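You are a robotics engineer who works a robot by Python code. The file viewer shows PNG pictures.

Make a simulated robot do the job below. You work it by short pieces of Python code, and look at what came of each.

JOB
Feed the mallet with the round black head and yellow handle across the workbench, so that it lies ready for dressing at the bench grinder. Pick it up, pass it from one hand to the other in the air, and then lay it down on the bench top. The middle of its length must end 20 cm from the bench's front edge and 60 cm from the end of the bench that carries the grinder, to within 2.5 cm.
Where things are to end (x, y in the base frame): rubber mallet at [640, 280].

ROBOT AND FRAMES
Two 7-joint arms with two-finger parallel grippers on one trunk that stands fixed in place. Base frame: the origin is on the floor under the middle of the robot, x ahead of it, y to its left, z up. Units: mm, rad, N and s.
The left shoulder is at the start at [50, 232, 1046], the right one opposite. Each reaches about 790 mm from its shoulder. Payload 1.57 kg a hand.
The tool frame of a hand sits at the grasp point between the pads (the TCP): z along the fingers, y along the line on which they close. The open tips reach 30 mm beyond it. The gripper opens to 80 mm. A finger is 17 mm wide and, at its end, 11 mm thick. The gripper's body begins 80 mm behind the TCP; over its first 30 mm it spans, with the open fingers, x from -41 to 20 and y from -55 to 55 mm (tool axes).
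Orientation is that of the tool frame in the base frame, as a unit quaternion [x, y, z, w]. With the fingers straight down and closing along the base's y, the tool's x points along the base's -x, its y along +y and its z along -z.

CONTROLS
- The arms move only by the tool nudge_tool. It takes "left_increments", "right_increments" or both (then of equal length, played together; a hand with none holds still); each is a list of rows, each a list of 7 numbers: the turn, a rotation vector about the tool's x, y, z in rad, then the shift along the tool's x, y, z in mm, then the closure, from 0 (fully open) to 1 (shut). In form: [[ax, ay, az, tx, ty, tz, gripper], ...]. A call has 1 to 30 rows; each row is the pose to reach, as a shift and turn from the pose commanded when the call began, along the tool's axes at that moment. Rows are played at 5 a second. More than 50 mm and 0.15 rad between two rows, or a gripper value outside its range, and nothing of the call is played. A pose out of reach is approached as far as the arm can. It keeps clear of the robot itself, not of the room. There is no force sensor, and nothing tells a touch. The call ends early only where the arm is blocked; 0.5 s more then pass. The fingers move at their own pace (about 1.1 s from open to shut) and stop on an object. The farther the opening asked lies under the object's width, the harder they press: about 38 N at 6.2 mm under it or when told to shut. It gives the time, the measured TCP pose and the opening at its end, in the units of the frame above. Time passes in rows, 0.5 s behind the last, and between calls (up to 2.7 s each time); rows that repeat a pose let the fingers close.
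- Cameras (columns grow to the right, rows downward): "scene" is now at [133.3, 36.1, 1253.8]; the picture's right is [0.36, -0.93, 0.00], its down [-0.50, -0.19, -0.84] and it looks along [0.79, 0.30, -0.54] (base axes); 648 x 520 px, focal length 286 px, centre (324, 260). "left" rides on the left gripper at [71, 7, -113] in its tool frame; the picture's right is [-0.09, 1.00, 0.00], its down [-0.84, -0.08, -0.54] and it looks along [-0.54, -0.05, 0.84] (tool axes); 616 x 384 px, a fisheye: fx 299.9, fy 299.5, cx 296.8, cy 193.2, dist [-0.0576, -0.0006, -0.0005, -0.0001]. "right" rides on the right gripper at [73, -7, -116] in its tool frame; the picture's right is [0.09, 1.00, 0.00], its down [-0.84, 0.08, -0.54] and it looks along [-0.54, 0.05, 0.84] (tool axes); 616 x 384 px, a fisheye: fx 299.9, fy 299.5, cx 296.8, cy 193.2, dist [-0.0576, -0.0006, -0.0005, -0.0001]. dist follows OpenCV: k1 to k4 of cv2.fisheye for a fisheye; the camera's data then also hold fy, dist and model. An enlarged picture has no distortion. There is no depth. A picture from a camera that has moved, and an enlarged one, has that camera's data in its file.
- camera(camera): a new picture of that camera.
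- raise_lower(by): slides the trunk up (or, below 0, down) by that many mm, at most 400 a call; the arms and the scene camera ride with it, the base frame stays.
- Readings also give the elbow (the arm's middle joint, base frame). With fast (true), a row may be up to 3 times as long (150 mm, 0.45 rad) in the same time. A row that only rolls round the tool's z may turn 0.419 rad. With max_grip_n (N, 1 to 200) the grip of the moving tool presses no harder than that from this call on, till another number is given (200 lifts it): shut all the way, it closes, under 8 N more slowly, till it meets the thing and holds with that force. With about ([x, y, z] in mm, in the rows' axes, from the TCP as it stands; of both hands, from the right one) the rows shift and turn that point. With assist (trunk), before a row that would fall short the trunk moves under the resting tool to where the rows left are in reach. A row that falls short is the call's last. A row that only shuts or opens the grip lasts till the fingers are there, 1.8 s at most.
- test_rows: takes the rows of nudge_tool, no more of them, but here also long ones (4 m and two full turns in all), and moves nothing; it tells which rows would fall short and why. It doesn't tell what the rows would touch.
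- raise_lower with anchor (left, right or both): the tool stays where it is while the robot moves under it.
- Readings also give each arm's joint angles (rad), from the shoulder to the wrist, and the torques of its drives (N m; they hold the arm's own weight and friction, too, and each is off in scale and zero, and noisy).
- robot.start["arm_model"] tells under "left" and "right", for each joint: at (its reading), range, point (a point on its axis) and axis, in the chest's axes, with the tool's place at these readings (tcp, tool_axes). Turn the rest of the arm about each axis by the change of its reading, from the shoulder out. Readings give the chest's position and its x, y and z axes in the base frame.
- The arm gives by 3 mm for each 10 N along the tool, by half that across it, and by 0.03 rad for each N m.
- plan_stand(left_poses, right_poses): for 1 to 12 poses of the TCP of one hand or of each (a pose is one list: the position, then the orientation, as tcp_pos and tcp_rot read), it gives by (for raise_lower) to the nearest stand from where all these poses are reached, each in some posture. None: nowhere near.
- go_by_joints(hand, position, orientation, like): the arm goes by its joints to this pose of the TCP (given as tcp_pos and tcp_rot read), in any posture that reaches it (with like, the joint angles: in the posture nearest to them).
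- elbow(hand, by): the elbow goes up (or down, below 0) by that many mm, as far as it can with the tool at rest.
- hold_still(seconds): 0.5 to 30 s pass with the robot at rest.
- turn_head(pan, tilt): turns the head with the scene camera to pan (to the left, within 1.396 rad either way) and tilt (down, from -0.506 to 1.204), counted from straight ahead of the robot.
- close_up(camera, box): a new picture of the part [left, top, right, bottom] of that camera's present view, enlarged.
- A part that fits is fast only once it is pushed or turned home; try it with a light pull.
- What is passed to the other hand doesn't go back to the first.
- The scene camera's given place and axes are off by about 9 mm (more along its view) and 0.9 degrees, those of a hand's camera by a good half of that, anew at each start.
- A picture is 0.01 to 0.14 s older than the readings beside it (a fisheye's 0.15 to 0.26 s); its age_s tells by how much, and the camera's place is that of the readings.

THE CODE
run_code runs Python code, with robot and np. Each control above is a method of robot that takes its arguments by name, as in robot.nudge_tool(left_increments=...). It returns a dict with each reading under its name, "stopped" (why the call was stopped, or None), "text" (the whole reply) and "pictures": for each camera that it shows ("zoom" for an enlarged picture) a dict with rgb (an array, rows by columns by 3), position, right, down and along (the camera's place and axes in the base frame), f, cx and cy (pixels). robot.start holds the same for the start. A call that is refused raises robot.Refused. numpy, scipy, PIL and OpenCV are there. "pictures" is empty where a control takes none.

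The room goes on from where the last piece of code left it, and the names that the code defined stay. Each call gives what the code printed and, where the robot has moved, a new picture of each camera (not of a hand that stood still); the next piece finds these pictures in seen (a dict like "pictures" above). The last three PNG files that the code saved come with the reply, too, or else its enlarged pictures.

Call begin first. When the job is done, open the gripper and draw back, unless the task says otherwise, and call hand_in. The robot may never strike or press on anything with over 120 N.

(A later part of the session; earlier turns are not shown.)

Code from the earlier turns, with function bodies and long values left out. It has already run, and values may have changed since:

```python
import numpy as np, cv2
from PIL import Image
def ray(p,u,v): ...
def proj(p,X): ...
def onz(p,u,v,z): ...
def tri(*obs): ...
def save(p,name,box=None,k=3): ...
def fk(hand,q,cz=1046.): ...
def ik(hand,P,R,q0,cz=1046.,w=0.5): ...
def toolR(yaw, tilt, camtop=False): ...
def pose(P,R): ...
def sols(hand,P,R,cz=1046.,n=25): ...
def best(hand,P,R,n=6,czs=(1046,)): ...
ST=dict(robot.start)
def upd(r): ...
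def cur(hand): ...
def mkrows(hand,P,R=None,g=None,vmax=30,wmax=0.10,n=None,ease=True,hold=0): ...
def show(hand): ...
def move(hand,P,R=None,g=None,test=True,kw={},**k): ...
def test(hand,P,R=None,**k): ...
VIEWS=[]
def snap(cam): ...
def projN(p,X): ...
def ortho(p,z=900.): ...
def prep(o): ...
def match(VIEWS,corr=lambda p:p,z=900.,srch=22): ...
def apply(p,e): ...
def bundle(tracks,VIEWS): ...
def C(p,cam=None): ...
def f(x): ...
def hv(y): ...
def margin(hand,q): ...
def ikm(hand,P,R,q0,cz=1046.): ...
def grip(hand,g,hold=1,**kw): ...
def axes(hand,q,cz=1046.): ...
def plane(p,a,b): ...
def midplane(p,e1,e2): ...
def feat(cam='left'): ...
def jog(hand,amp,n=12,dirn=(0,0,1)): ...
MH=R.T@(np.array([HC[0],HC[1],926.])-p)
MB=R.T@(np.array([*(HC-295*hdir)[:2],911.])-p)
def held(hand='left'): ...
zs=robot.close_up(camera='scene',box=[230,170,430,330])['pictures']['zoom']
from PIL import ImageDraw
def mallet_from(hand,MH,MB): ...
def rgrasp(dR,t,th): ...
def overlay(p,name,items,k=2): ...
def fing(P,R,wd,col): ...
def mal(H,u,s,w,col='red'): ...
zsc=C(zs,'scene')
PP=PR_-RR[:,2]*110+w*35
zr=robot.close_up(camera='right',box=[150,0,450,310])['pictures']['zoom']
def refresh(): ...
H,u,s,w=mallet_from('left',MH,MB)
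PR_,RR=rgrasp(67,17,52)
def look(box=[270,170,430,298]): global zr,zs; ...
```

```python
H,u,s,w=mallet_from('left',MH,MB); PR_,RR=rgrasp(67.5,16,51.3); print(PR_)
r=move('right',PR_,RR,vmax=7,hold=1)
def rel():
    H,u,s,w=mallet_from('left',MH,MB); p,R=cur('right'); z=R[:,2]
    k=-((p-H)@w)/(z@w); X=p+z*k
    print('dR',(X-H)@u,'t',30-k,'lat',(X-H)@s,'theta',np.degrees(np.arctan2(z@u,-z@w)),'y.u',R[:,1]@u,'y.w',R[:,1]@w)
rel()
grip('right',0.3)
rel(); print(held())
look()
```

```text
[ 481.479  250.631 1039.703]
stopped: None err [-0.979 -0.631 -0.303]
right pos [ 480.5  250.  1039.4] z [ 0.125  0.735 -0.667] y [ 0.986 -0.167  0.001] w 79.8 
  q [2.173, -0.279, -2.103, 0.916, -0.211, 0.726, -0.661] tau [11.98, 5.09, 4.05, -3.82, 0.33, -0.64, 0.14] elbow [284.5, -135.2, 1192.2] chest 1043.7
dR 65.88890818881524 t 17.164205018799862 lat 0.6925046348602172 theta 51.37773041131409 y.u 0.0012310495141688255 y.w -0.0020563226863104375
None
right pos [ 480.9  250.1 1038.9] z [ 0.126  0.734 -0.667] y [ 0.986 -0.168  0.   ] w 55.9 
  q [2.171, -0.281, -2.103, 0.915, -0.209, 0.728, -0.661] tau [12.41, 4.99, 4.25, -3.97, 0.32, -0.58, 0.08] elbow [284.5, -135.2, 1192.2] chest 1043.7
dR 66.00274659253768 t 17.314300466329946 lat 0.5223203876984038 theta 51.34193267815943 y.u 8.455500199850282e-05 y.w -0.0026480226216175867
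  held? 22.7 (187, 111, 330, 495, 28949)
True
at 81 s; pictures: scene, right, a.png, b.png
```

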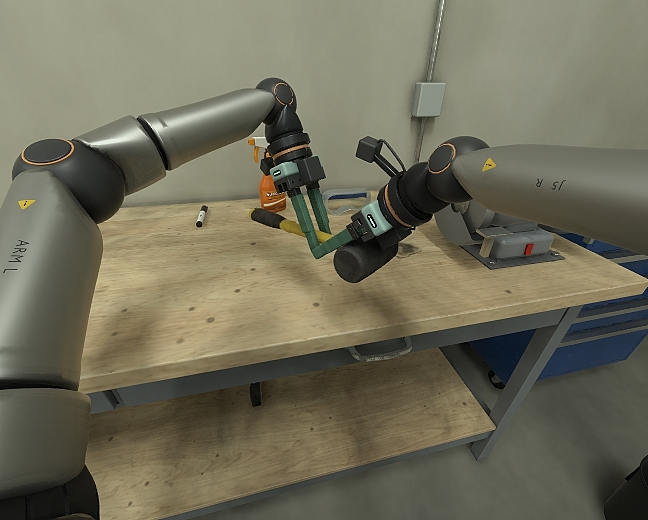

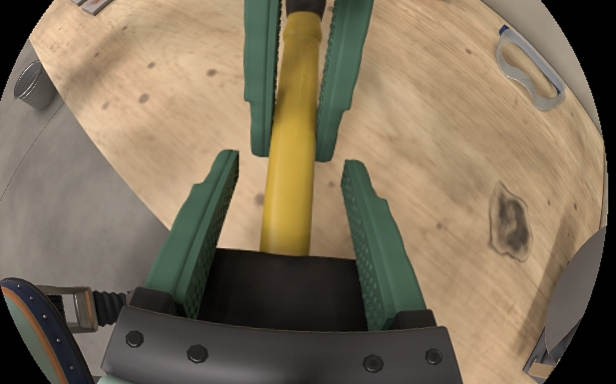

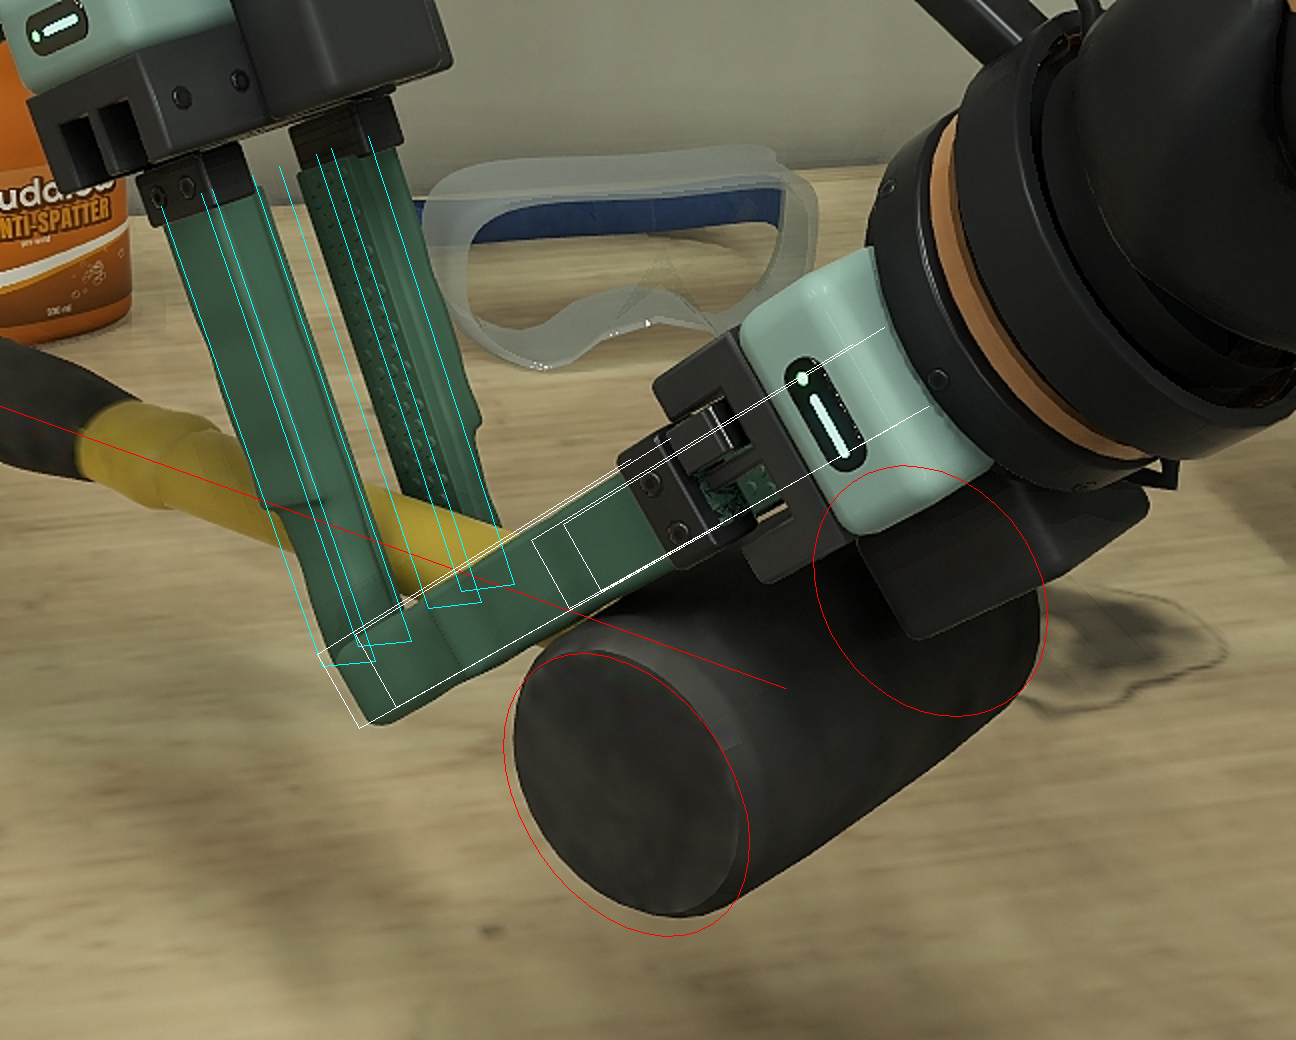

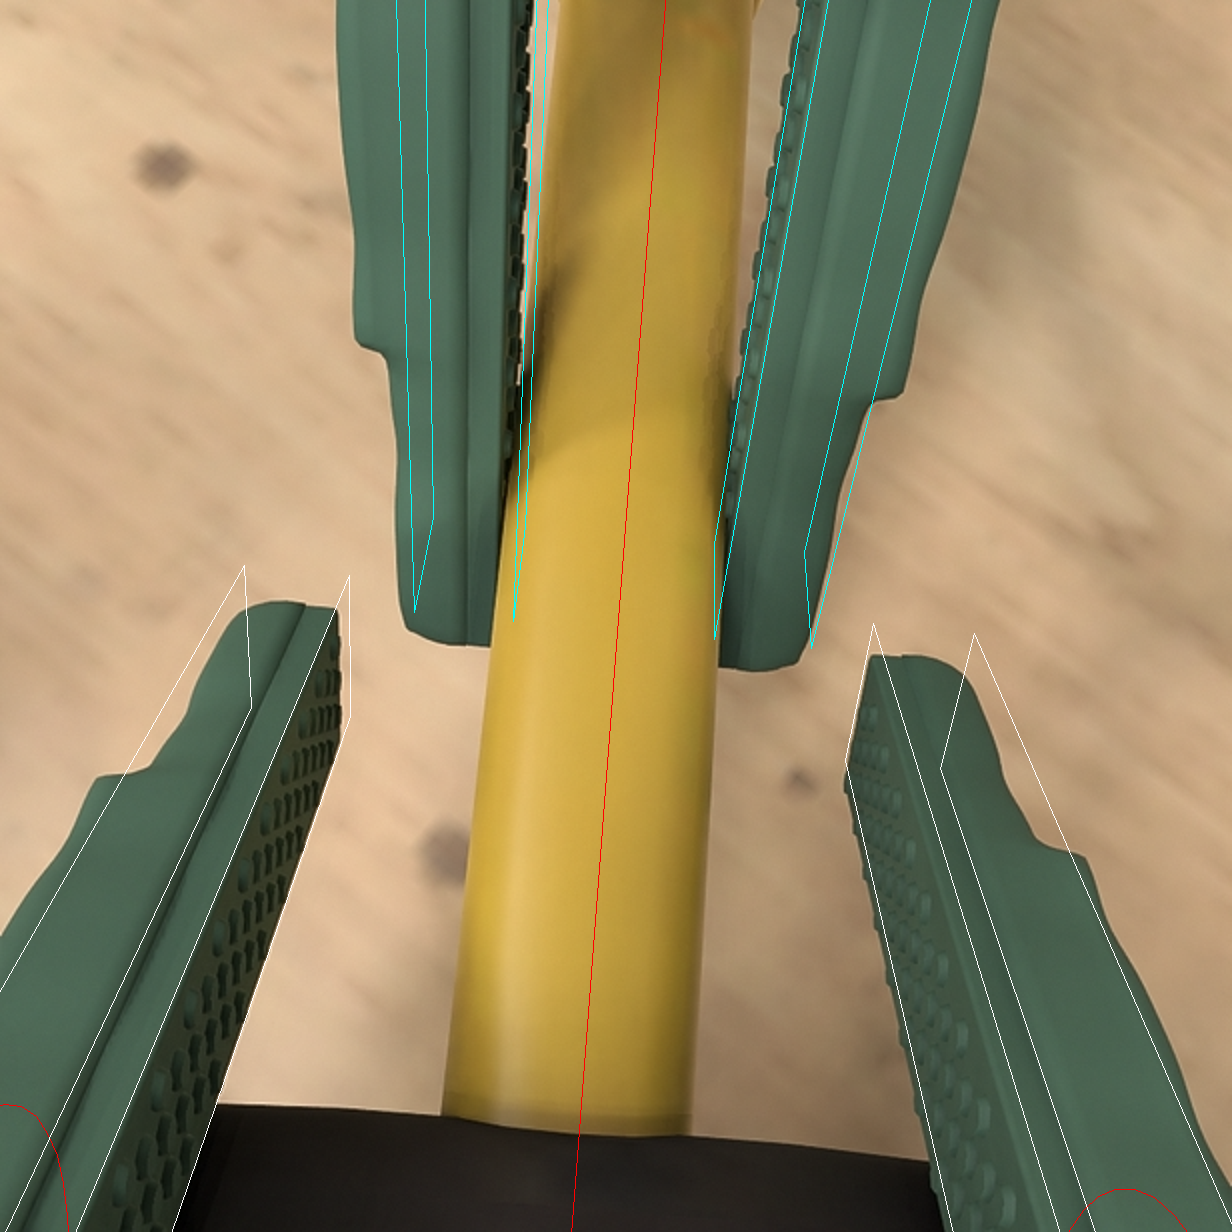

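```python
grip('right',0.6); print(held())
if ST['right_width']<35:
    grip('right',1.0,hold=3); print(held()); show('left'); rel()
look()
```

```text
None
right pos [ 480.7  249.6 1039. ] z [ 0.128  0.735 -0.666] y [ 0.985 -0.17   0.001] w 32.1 
  q [2.175, -0.281, -2.103, 0.918, -0.211, 0.724, -0.66] tau [11.61, 4.78, 3.97, -4.31, 0.25, -0.41, 0.06] elbow [284.5, -135.2, 1192.2] chest 1043.7
  held? 22.7 (187, 112, 329, 494, 28587)
True
None
right pos [ 480.9  249.8 1038.7] z [ 0.126  0.734 -0.667] y [ 0.985 -0.17  -0.   ] w 22.8 
  q [2.173, -0.283, -2.103, 0.915, -0.211, 0.726, -0.66] tau [12.08, 5.28, 4.03, -4.25, 0.27, -0.5, 0.12] elbow [284.5, -135.2, 1192.2] chest 1043.7
  held? 22.7 (187, 110, 329, 494, 28375)
True
left pos [ 489.6  298.1 1039.5] z [-0.069 -0.418 -0.906] y [ 0.986 -0.17   0.003] w 22.7 
  q [-0.948, 2.33, 1.122, 1.11, 2.377, -1.726, -1.421] tau [13.15, 3.55, 5.48, -1.91, 1.06, 0.1, -0.01] elbow [233.5, 434.8, 1163.7] chest 1043.7
dR 65.81141991295908 t 17.140510662062837 lat 0.4125824837352001 theta 51.19536455810139 y.u 3.075291511735381e-05 y.w -0.003320776287819464
at 83 s; pictures: scene, right, a.png, b.png
```

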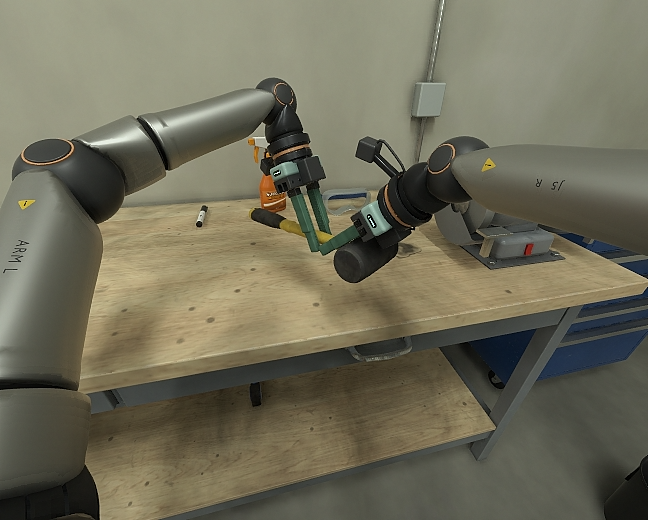

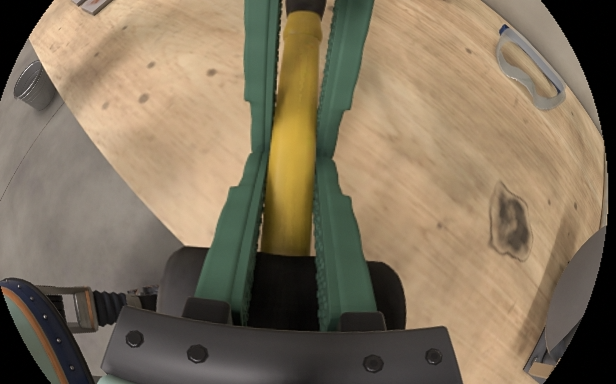

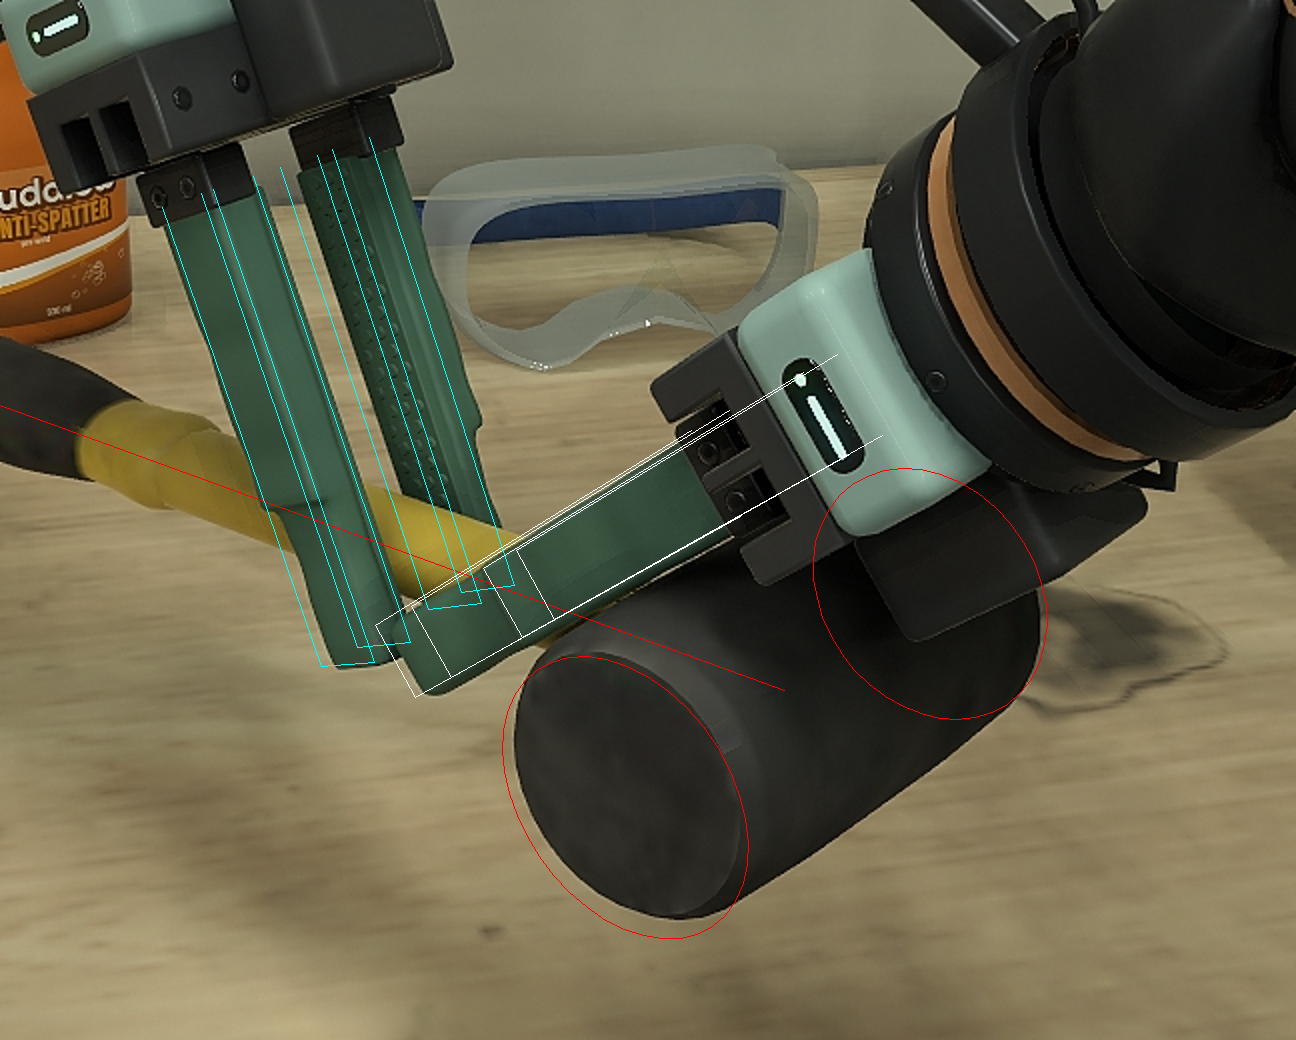

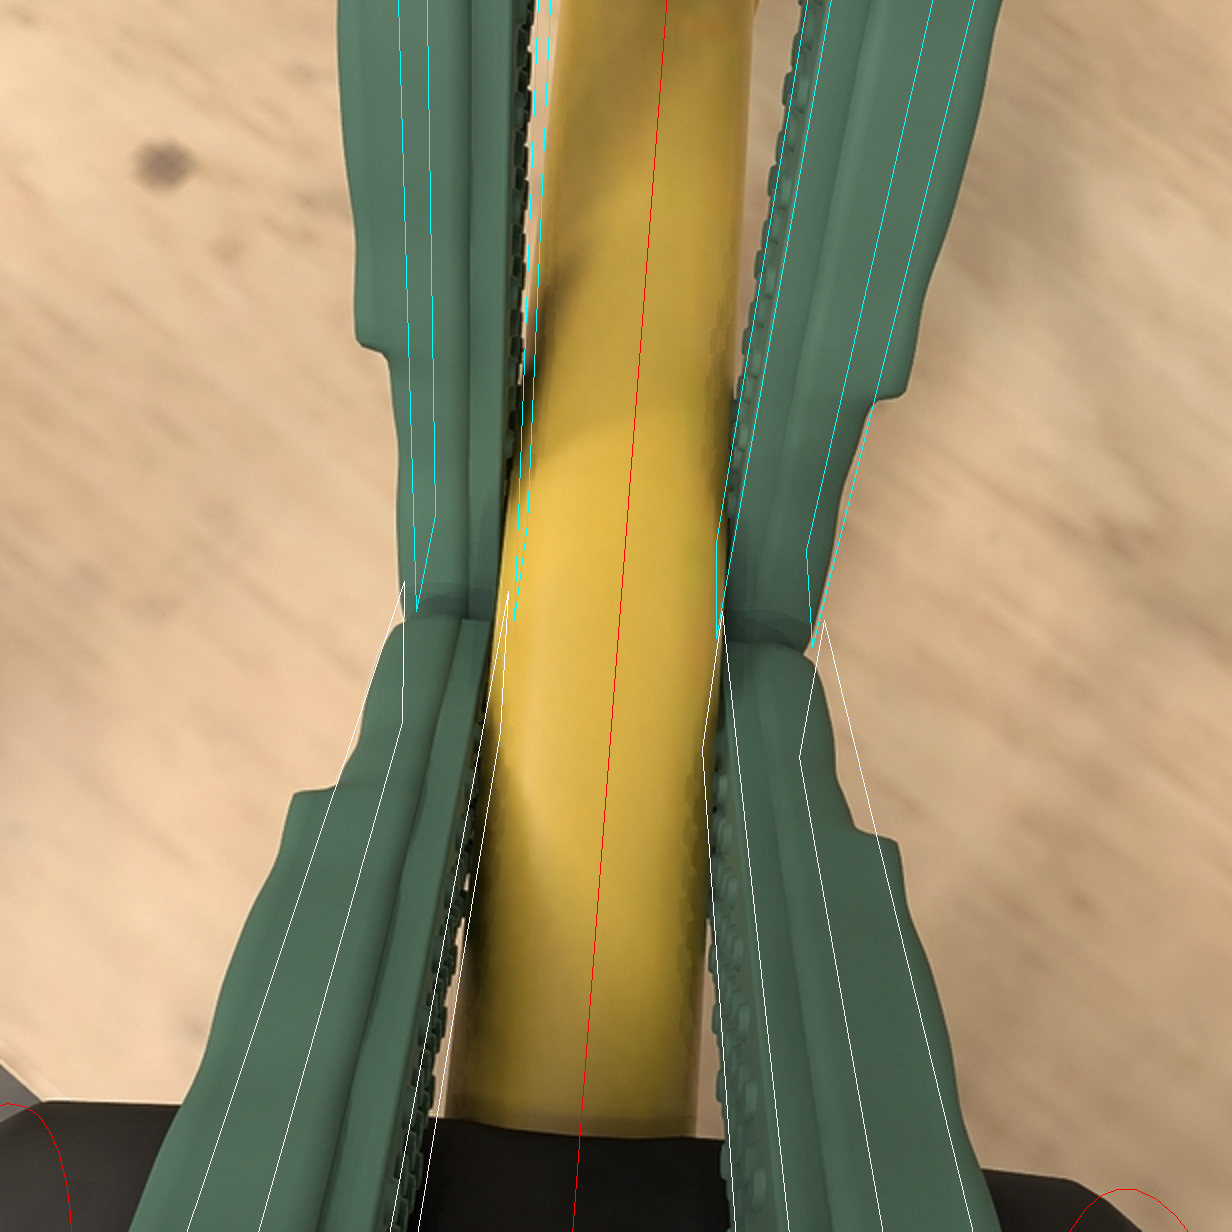

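```python
pl,Rl=cur('left'); pr,Rr=cur('right')
NH=Rr.T@(pl+Rl@MH-pr); NB=Rr.T@(pl+Rl@MB-pr); print(NH,NB)
fr0=feat('right')[1]; print(fr0)
grip('left',0.6,hold=2); show('right'); fr1=feat('right')[1]; print(fr1)
if ST['right_width']>20 and abs(fr1[1]-fr0[1])<12:
    grip('left',0.1)
    pl,Rl=cur('left'); H,u,s,w=mallet_from('right',NH,NB)
    move('left',pl-Rl[:,2]*70+u*15,Rl,vmax=15)
    print(held('right'))
zs=robot.close_up(camera='scene',box=[230,170,430,330])['pictures']['zoom']
```

```text
[-41.241   0.411 -38.427] [143.865   0.42  191.759]
(256, 88, 342, 497, 24707)
None
left pos [ 489.3  296.4 1040.2] z [-0.069 -0.418 -0.906] y [ 0.986 -0.17   0.003] w 31.4 
  q [-0.944, 2.33, 1.122, 1.112, 2.377, -1.728, -1.419] tau [10.67, 2.98, 4.09, -1.28, 0.44, 0.05, -0.02] elbow [229.9, 434.6, 1164.9] chest 1043.7
right pos [ 481.   249.9 1037.3] z [ 0.126  0.734 -0.667] y [ 0.986 -0.168  0.   ] w 22.8 
  q [2.169, -0.281, -2.103, 0.916, -0.211, 0.723, -0.661] tau [14.81, 6.28, 5.41, -5.78, 0.62, -1.1, 0.12] elbow [283.2, -134.4, 1193.4] chest 1043.7
(257, 88, 342, 497, 24592)
None
left pos [ 489.9  298.  1038.4] z [-0.069 -0.421 -0.905] y [ 0.986 -0.168  0.003] w 71.5 
  q [-0.946, 2.332, 1.122, 1.108, 2.377, -1.728, -1.421] tau [11.29, 3.9, 4.07, -1.11, 0.42, 0.05, 0.0] elbow [230.0, 433.0, 1163.4] chest 1043.7
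stopped: None err [-1.856 -0.917  1.379]
left pos [ 495.4  341.3 1102.3] z [-0.069 -0.421 -0.905] y [ 0.986 -0.168  0.003] w 71.5 
  q [-0.925, 2.468, 1.127, 0.689, 2.375, -1.99, -1.592] tau [11.74, 4.17, 2.68, -0.76, 0.36, -0.02, -0.04] elbow [250.6, 404.1, 1186.2] chest 1043.7
  held? 22.8 (257, 89, 342, 497, 24730)
True
at 87 s; pictures: scene, left, 147_zoom.png, 150_zoom.png, 151_zoom.png
```

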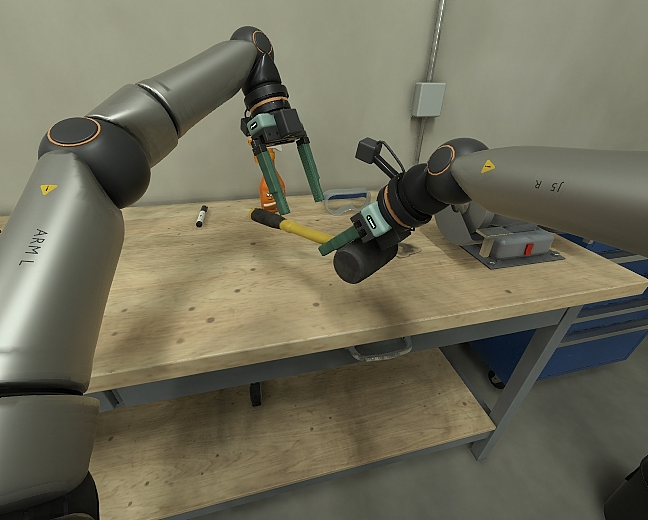

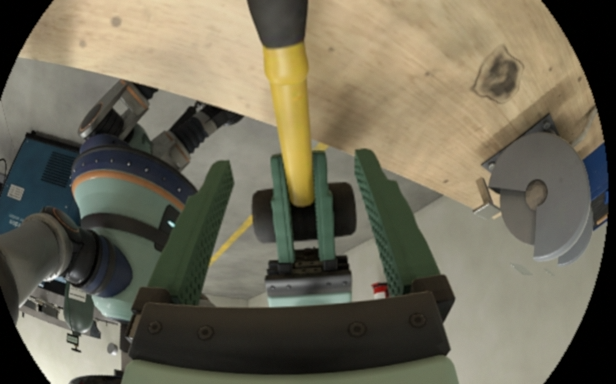

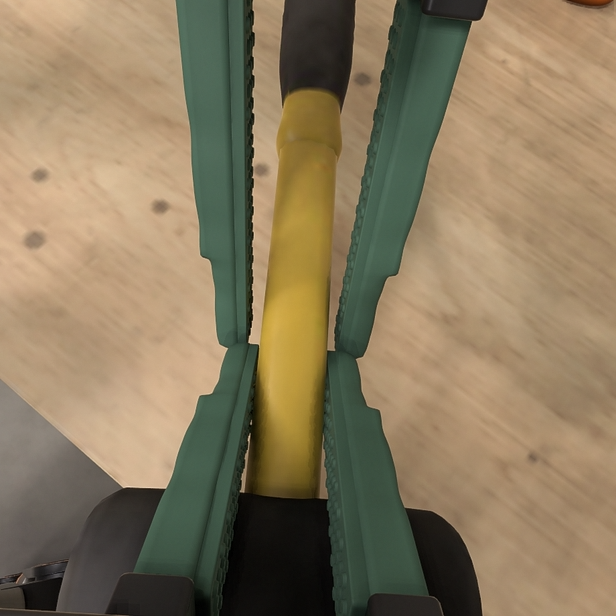

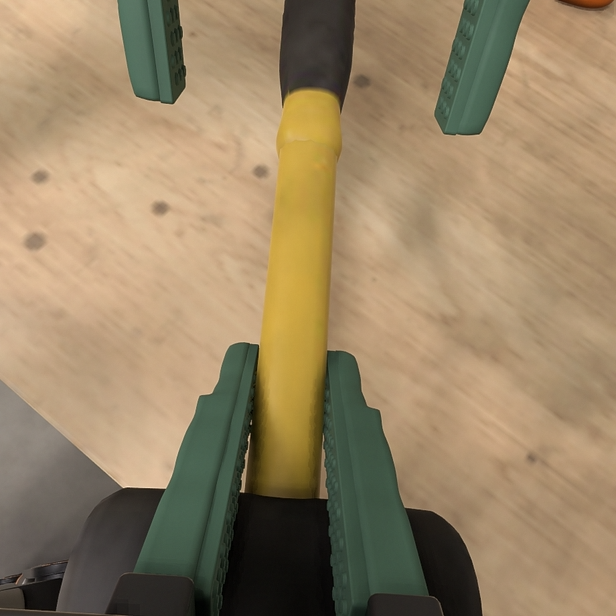

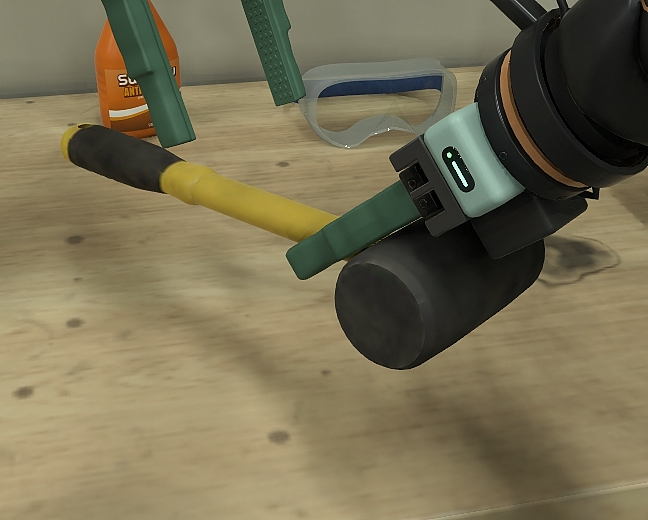

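```python
r=test('left',[400,460,1130],toolR(-50,8))
if 'every row' in r['text']: move('left',[400,460,1130],toolR(-50,8),g=0.)
print(held('right'))
# bench edges in corrected rectified views
def benchview(p,name=None):
    a=np.array([-.7071,.7071,0]);n=np.array([.7071,.7071,0]); gx,gy=np.meshgrid(np.arange(-700,300,1.),np.arange(-300,300,1.))
    X=np.array([640,280,900.])+gx[...,None]*a*-1*-1+gy[...,None]*n
    uv=projN(p,X).astype(np.float32); return cv2.remap(p['rgb'],uv[...,0],uv[...,1],cv2.INTER_CUBIC)
ims=[benchview(C(VIEWS[i])) for i in (1,2,6)]
for im in ims:
    cv2.line(im,(100,0),(100,599),(255,0,0),1); cv2.line(im,(0,100),(999,100),(255,0,0),1); cv2.circle(im,(700,300),25,(255,0,0),1)
Image.fromarray(np.vstack([im[30:430] for im in ims])).save('a.png')
```

```text
14 every row is in reach
stopped: None err [1.8 0.7 0.2]
left pos [ 401.8  460.7 1130.2] z [ 0.086 -0.102 -0.991] y [0.769 0.639 0.001] w 79.5 
  q [-0.356, 2.206, 0.672, 1.131, 2.159, -1.913, -0.846] tau [6.81, 8.8, 3.57, -1.54, 0.08, -0.01, -0.05] elbow [129.2, 462.9, 1211.0] chest 1043.2
  held? 22.8 (255, 89, 342, 498, 24986)
True
at 90 s; pictures: scene, left, a.png
```

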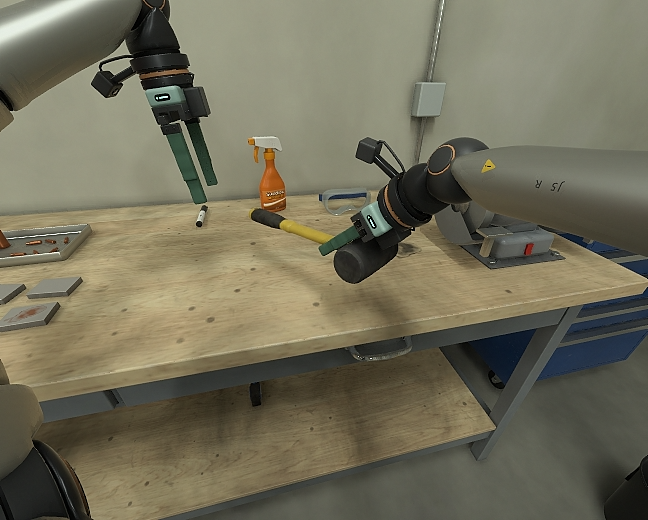

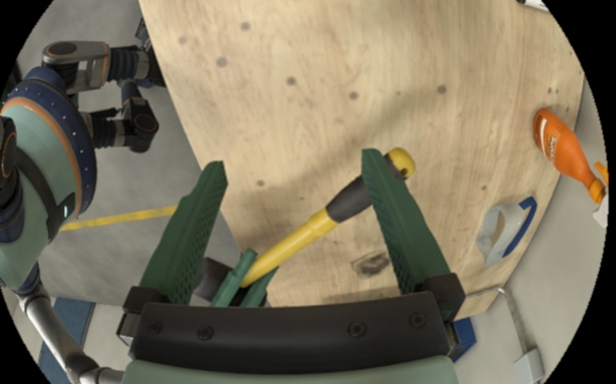

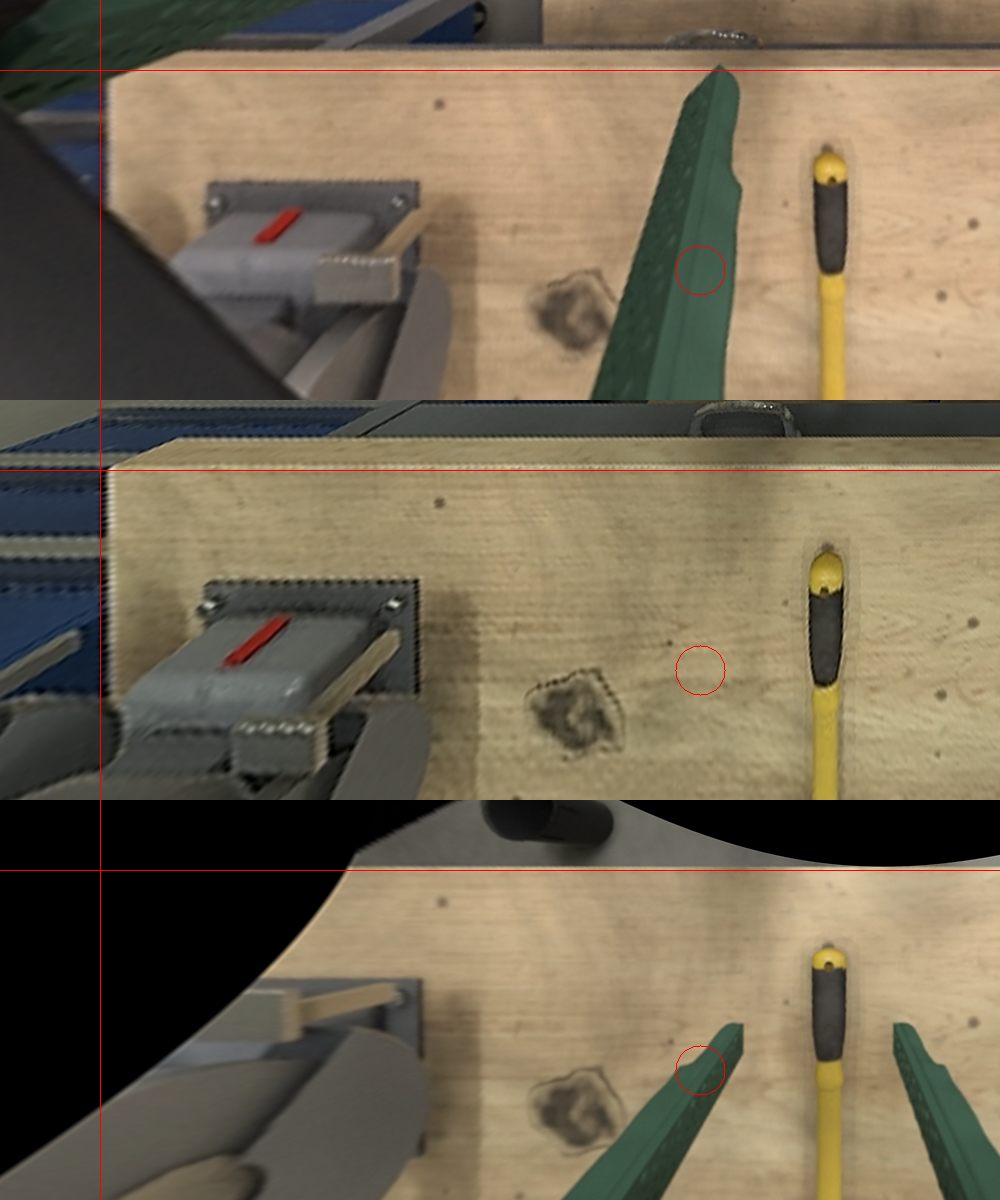

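```python
TG=np.array([637,281.])
def place(yaw,dz,slope=np.arctan2(15,295)):
    g=hv(yaw); U=g*np.cos(slope)-np.array([0,0,1])*np.sin(slope); S=np.array([-g[1],g[0],0]); W=np.cross(U,S)
    ul=(NB-NH)/np.linalg.norm(NB-NH); sl=np.array([0,-1.,0]); sl-=ul*(sl@ul); sl/=np.linalg.norm(sl); wl=np.cross(ul,sl)
    R=np.c_[U,S,W]@np.c_[ul,sl,wl].T
    Hh=np.r_[TG-134*g[:2],926+dz]
    return Hh-R@NH,R
PF,RF=place(45,0); print(PF,RF)
test('right',PF,RF,vmax=15,wmax=.06)
P1,R1=place(45,50)
r=test('right',P1,R1,vmax=12,wmax=.06)
if 'every row' in r['text']:
    move('right',P1,R1,vmax=12,wmax=.06); print(held('right'))
    test('right',PF,RF,vmax=8)
```

```text
[581.644 226.227 931.214] [[ 0.471  0.707  0.528]
 [ 0.471 -0.707  0.528]
 [ 0.746 -0.    -0.665]]
16 every row is in reach
16 every row is in reach
stopped: None err [-0.644 -1.527  1.586]
right pos [581.  224.7 982.8] z [ 0.53   0.526 -0.666] y [ 0.704 -0.71  -0.001] w 22.8 
  q [1.805, -0.291, -1.665, 0.799, -1.613, 0.815, 0.428] tau [15.64, 3.41, 6.29, -1.65, -0.41, -1.33, 0.14] elbow [316.5, -127.0, 1106.3] chest 1042.5
  held? 22.8 (257, 89, 342, 498, 24417)
True
10 every row is in reach
at 95 s; pictures: scene, right, 160_zoom.png
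```

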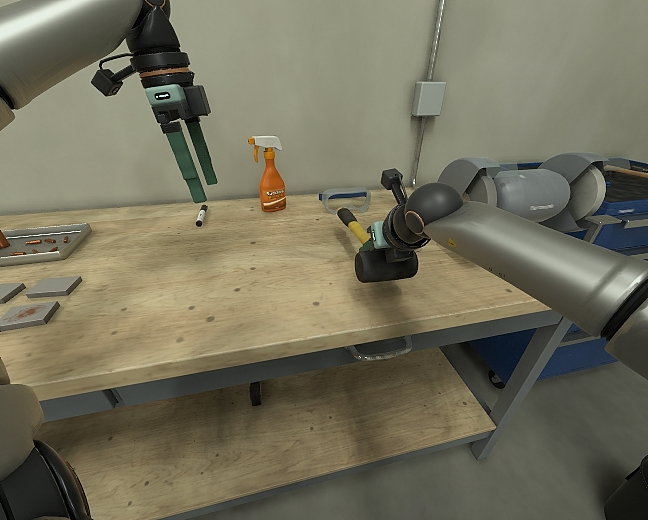

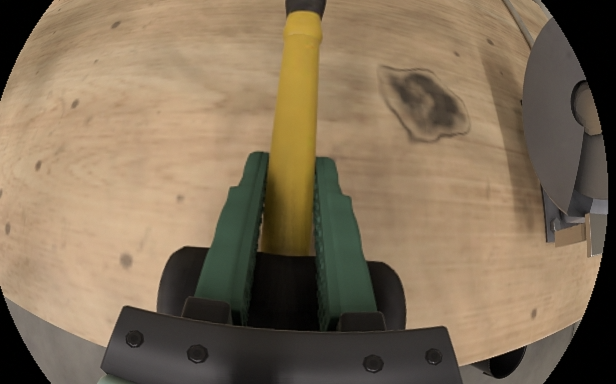

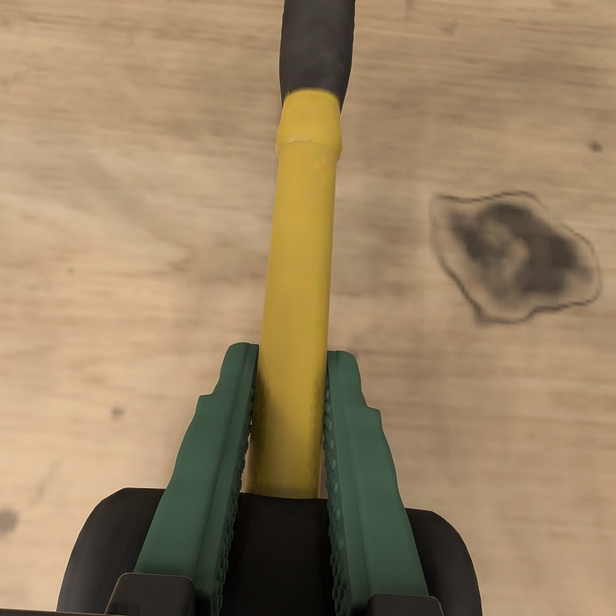

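```python
move('right',PF+[0,0,8],RF,vmax=8,hold=1); t0=np.array(ST['right_joint torques'])
for dz in (4,1.5,-0.5,-2):
    move('right',PF+[0,0,dz],RF,vmax=2,hold=1)
    t=np.array(ST['right_joint torques']); print('dz',dz,'dtau',t-t0)
    if t[5]-t0[5]>0.45 or t[0]-t0[0]<-2.2: break
print(held('right'))
zs=robot.close_up(camera='scene',box=[300,200,450,330])['pictures']['zoom']
```

```text
stopped: None err [-0.944  0.973  0.686]
right pos [580.7 227.2 939.9] z [ 0.528  0.531 -0.663] y [ 0.709 -0.705 -0.001] w 22.8 
  q [1.735, -0.284, -1.721, 0.834, -1.672, 0.742, 0.475] tau [16.29, 2.73, 6.67, -1.78, -0.29, -1.18, 0.07] elbow [326.2, -132.7, 1083.9] chest 1042.5
stopped: None err [-1.244 -1.427 -0.414]
right pos [580.4 224.8 934.8] z [ 0.527  0.532 -0.662] y [ 0.708 -0.706 -0.003] w 22.8 
  q [1.724, -0.283, -1.728, 0.838, -1.679, 0.733, 0.48] tau [15.92, 1.78, 6.81, -2.08, -0.39, -1.33, 0.11] elbow [324.8, -129.5, 1082.1] chest 1042.5
dz 4 dtau [-0.37 -0.95  0.14 -0.3  -0.1  -0.15  0.04]
stopped: None err [ 1.256  1.673 -1.014]
right pos [582.9 227.9 931.7] z [ 0.529  0.523 -0.668] y [ 0.705 -0.709  0.003] w 22.8 
  q [1.723, -0.302, -1.73, 0.808, -1.676, 0.744, 0.473] tau [16.75, 2.64, 6.37, -1.65, -0.35, -1.28, 0.07] elbow [322.3, -123.3, 1082.4] chest 1042.5
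dz 1.5 dtau [ 0.46 -0.09 -0.3   0.13 -0.06 -0.1   0.  ]
stopped: None err [ 1.256 -1.527  1.586]
right pos [582.9 224.7 932.3] z [ 0.527  0.525 -0.668] y [ 0.709 -0.705  0.006] w 22.8 
  q [1.723, -0.286, -1.73, 0.829, -1.677, 0.737, 0.471] tau [15.99, 1.9, 6.47, -2.22, -0.38, -1.29, 0.1] elbow [324.9, -130.6, 1082.1] chest 1042.5
dz -0.5 dtau [-0.3  -0.83 -0.2  -0.44 -0.09 -0.11  0.03]
stopped: None err [ 1.156 -1.527  2.886]
right pos [582.8 224.7 932.1] z [ 0.529  0.524 -0.668] y [ 0.705 -0.71   0.001] w 22.8 
  q [1.721, -0.288, -1.73, 0.829, -1.679, 0.738, 0.48] tau [12.28, -0.59, 5.23, -0.21, 0.54, -0.4, 0.29] elbow [324.9, -130.6, 1082.1] chest 1042.6
dz -2 dtau [-4.01 -3.32 -1.44  1.57  0.83  0.78  0.22]
  held? 22.8 (255, 89, 342, 498, 24595)
True
at 101 s; pictures: scene, right, 168_zoom.png, 169_zoom.png
```

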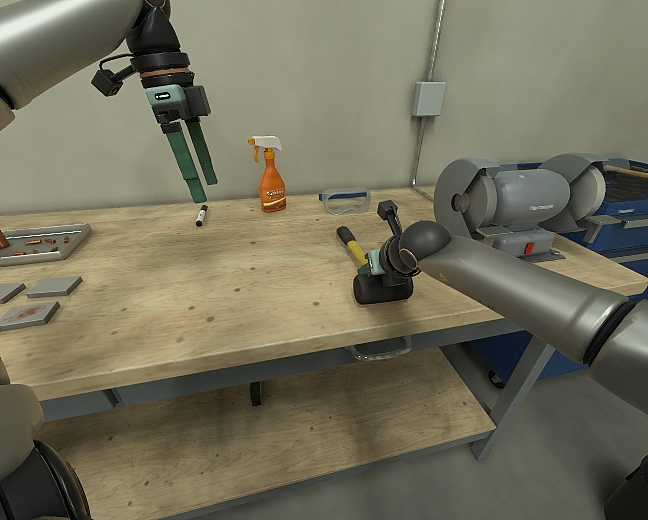

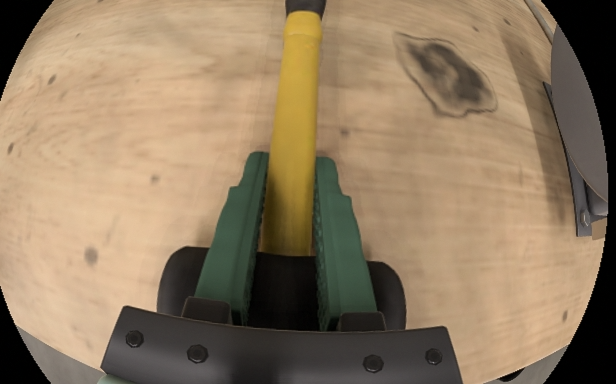

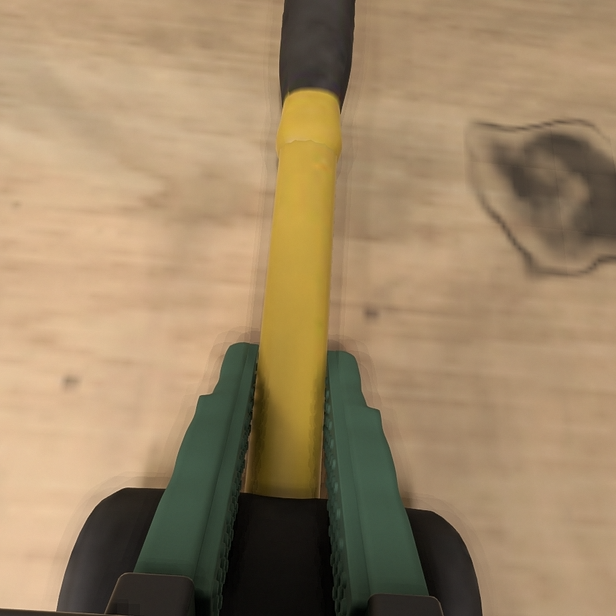

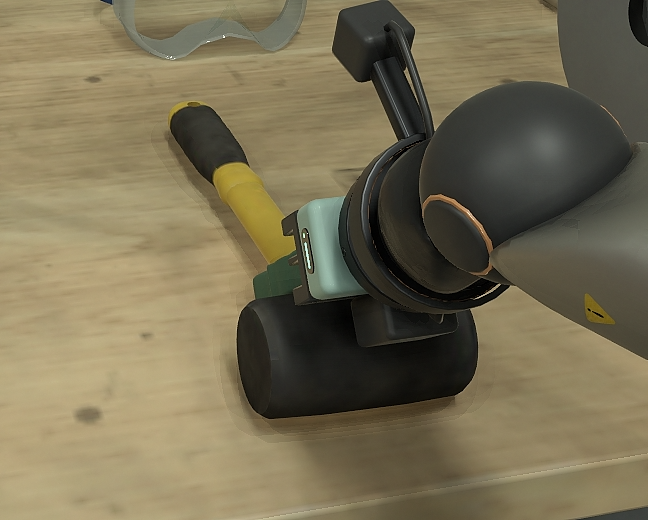

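```python
grip('right',0.55,hold=2); grip('right',0.0)
p,R=cur('right')
move('right',p+[0,0,30]-hv(45)*4,R,vmax=8)
move('right',p+[0,0,130]-hv(45)*70,R,vmax=20)
r=test('right',[470,90,1130],toolR(45,30,True))
if 'every row' in r['text']: move('right',[470,90,1130],toolR(45,30,True))
```

```text
None
right pos [579.9 226.4 932.1] z [ 0.529  0.535 -0.659] y [ 0.706 -0.708 -0.008] w 35.8 
  q [1.721, -0.279, -1.735, 0.848, -1.691, 0.723, 0.503] tau [12.39, 1.61, 4.45, -0.62, -0.13, -0.45, 0.1] elbow [325.0, -133.1, 1083.7] chest 1042.5
None
right pos [580.1 225.6 930.3] z [ 0.53   0.532 -0.66 ] y [ 0.703 -0.711 -0.008] w 79.7 
  q [1.721, -0.279, -1.738, 0.85, -1.695, 0.723, 0.51] tau [12.83, 0.44, 4.89, -0.74, 0.09, -0.26, -0.02] elbow [325.0, -133.1, 1083.7] chest 1042.5
stopped: None err [-0.172  2.728 -1.   ]
right pos [577.1 225.5 959.3] z [ 0.533  0.53  -0.659] y [ 0.704 -0.71  -0.002] w 79.8 
  q [1.772, -0.269, -1.702, 0.862, -1.665, 0.768, 0.492] tau [13.47, 2.32, 5.14, -1.31, -0.26, -0.69, 0.14] elbow [324.6, -134.9, 1095.2] chest 1042.5
stopped: None err [ 0.997 -0.403 -0.6  ]
right pos [ 531.6  175.7 1059.7] z [ 0.525  0.531 -0.665] y [ 0.707 -0.707 -0.006] w 79.8 
  q [1.99, -0.042, -1.599, 1.208, -1.604, 0.939, 0.611] tau [13.24, 3.44, 6.0, -1.94, -0.38, -0.5, 0.14] elbow [318.6, -201.0, 1163.6] chest 1042.5
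7 every row is in reach
stopped: None err [-0.6 -2.4 -0.4]
right pos [ 469.4   87.6 1129.6] z [ 0.356  0.356 -0.864] y [ 0.705 -0.709 -0.001] w 79.8 
  q [2.162, 0.073, -1.463, 1.201, -1.279, 1.424, 0.447] tau [12.07, 3.1, 5.38, -2.35, -0.15, -0.38, 0.1] elbow [295.6, -235.4, 1207.5] chest 1042.5
at 110 s; pictures: scene, right
```

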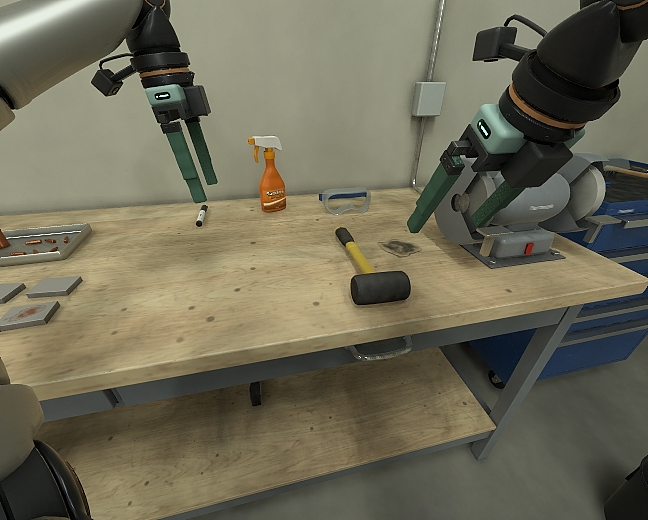

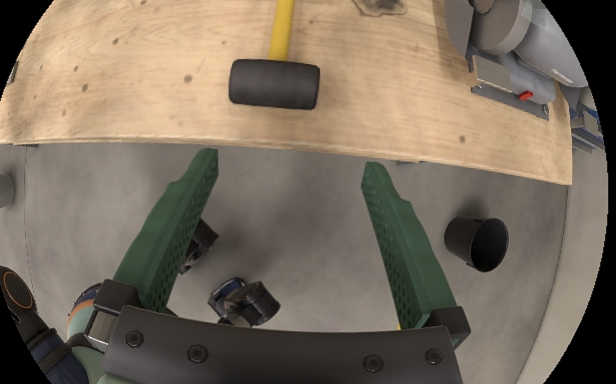

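```python
RA=C(seen['right'],'right')
r=test('right',[520,150,1140],toolR(45,55,True))
if 'every row' in r['text']: move('right',[520,150,1140],toolR(45,55,True))
upd(robot.hold_still(seconds=3))
RB=C(robot.camera(camera='right')['pictures']['right'],'right')
zs=robot.close_up(camera='scene',box=[310,210,440,314])['pictures']['zoom']; zsc=C(zs,'scene')
def bv(p,z):
    a=np.array([-.7071,.7071,0]);n=np.array([.7071,.7071,0]); gx,gy=np.meshgrid(np.arange(-100,100,.5),np.arange(-250,250,.5))
    X=np.array([640,280,z*1.])+gx[...,None]*a+gy[...,None]*n
    uv=projN(p,X).astype(np.float32); im=cv2.remap(p['rgb'],uv[...,0],uv[...,1],cv2.INTER_CUBIC)
    cv2.circle(im,(200,500),50,(255,0,0),1)
    for y in (500-323,500+323,100): cv2.line(im,(0,y),(399,y),(255,0,0),1)
    return im
Image.fromarray(np.hstack([bv(RB,912),bv(RB,926),bv(zsc,912),bv(RA,900)])).save('a.png')
im=benchview(RA); cv2.line(im,(100,0),(100,599),(255,0,0),1); cv2.line(im,(0,100),(999,100),(255,0,0),1); cv2.circle(im,(700,300),25,(255,0,0),1); Image.fromarray(im).save('b.png')
```

```text
7 every row is in reach
stopped: None err [ 1.3  2.5 -0.5]
right pos [ 521.3  152.5 1139.5] z [ 0.577  0.576 -0.579] y [ 0.706 -0.709 -0.002] w 79.8 
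  q [2.087, 0.061, -1.511, 1.283, -1.595, 0.965, 0.618] tau [11.98, 2.84, 6.03, -2.39, -0.33, -0.65, 0.09] elbow [307.8, -230.4, 1192.6] chest 1042.5
at 114 s; pictures: scene, right, a.png, b.png
```

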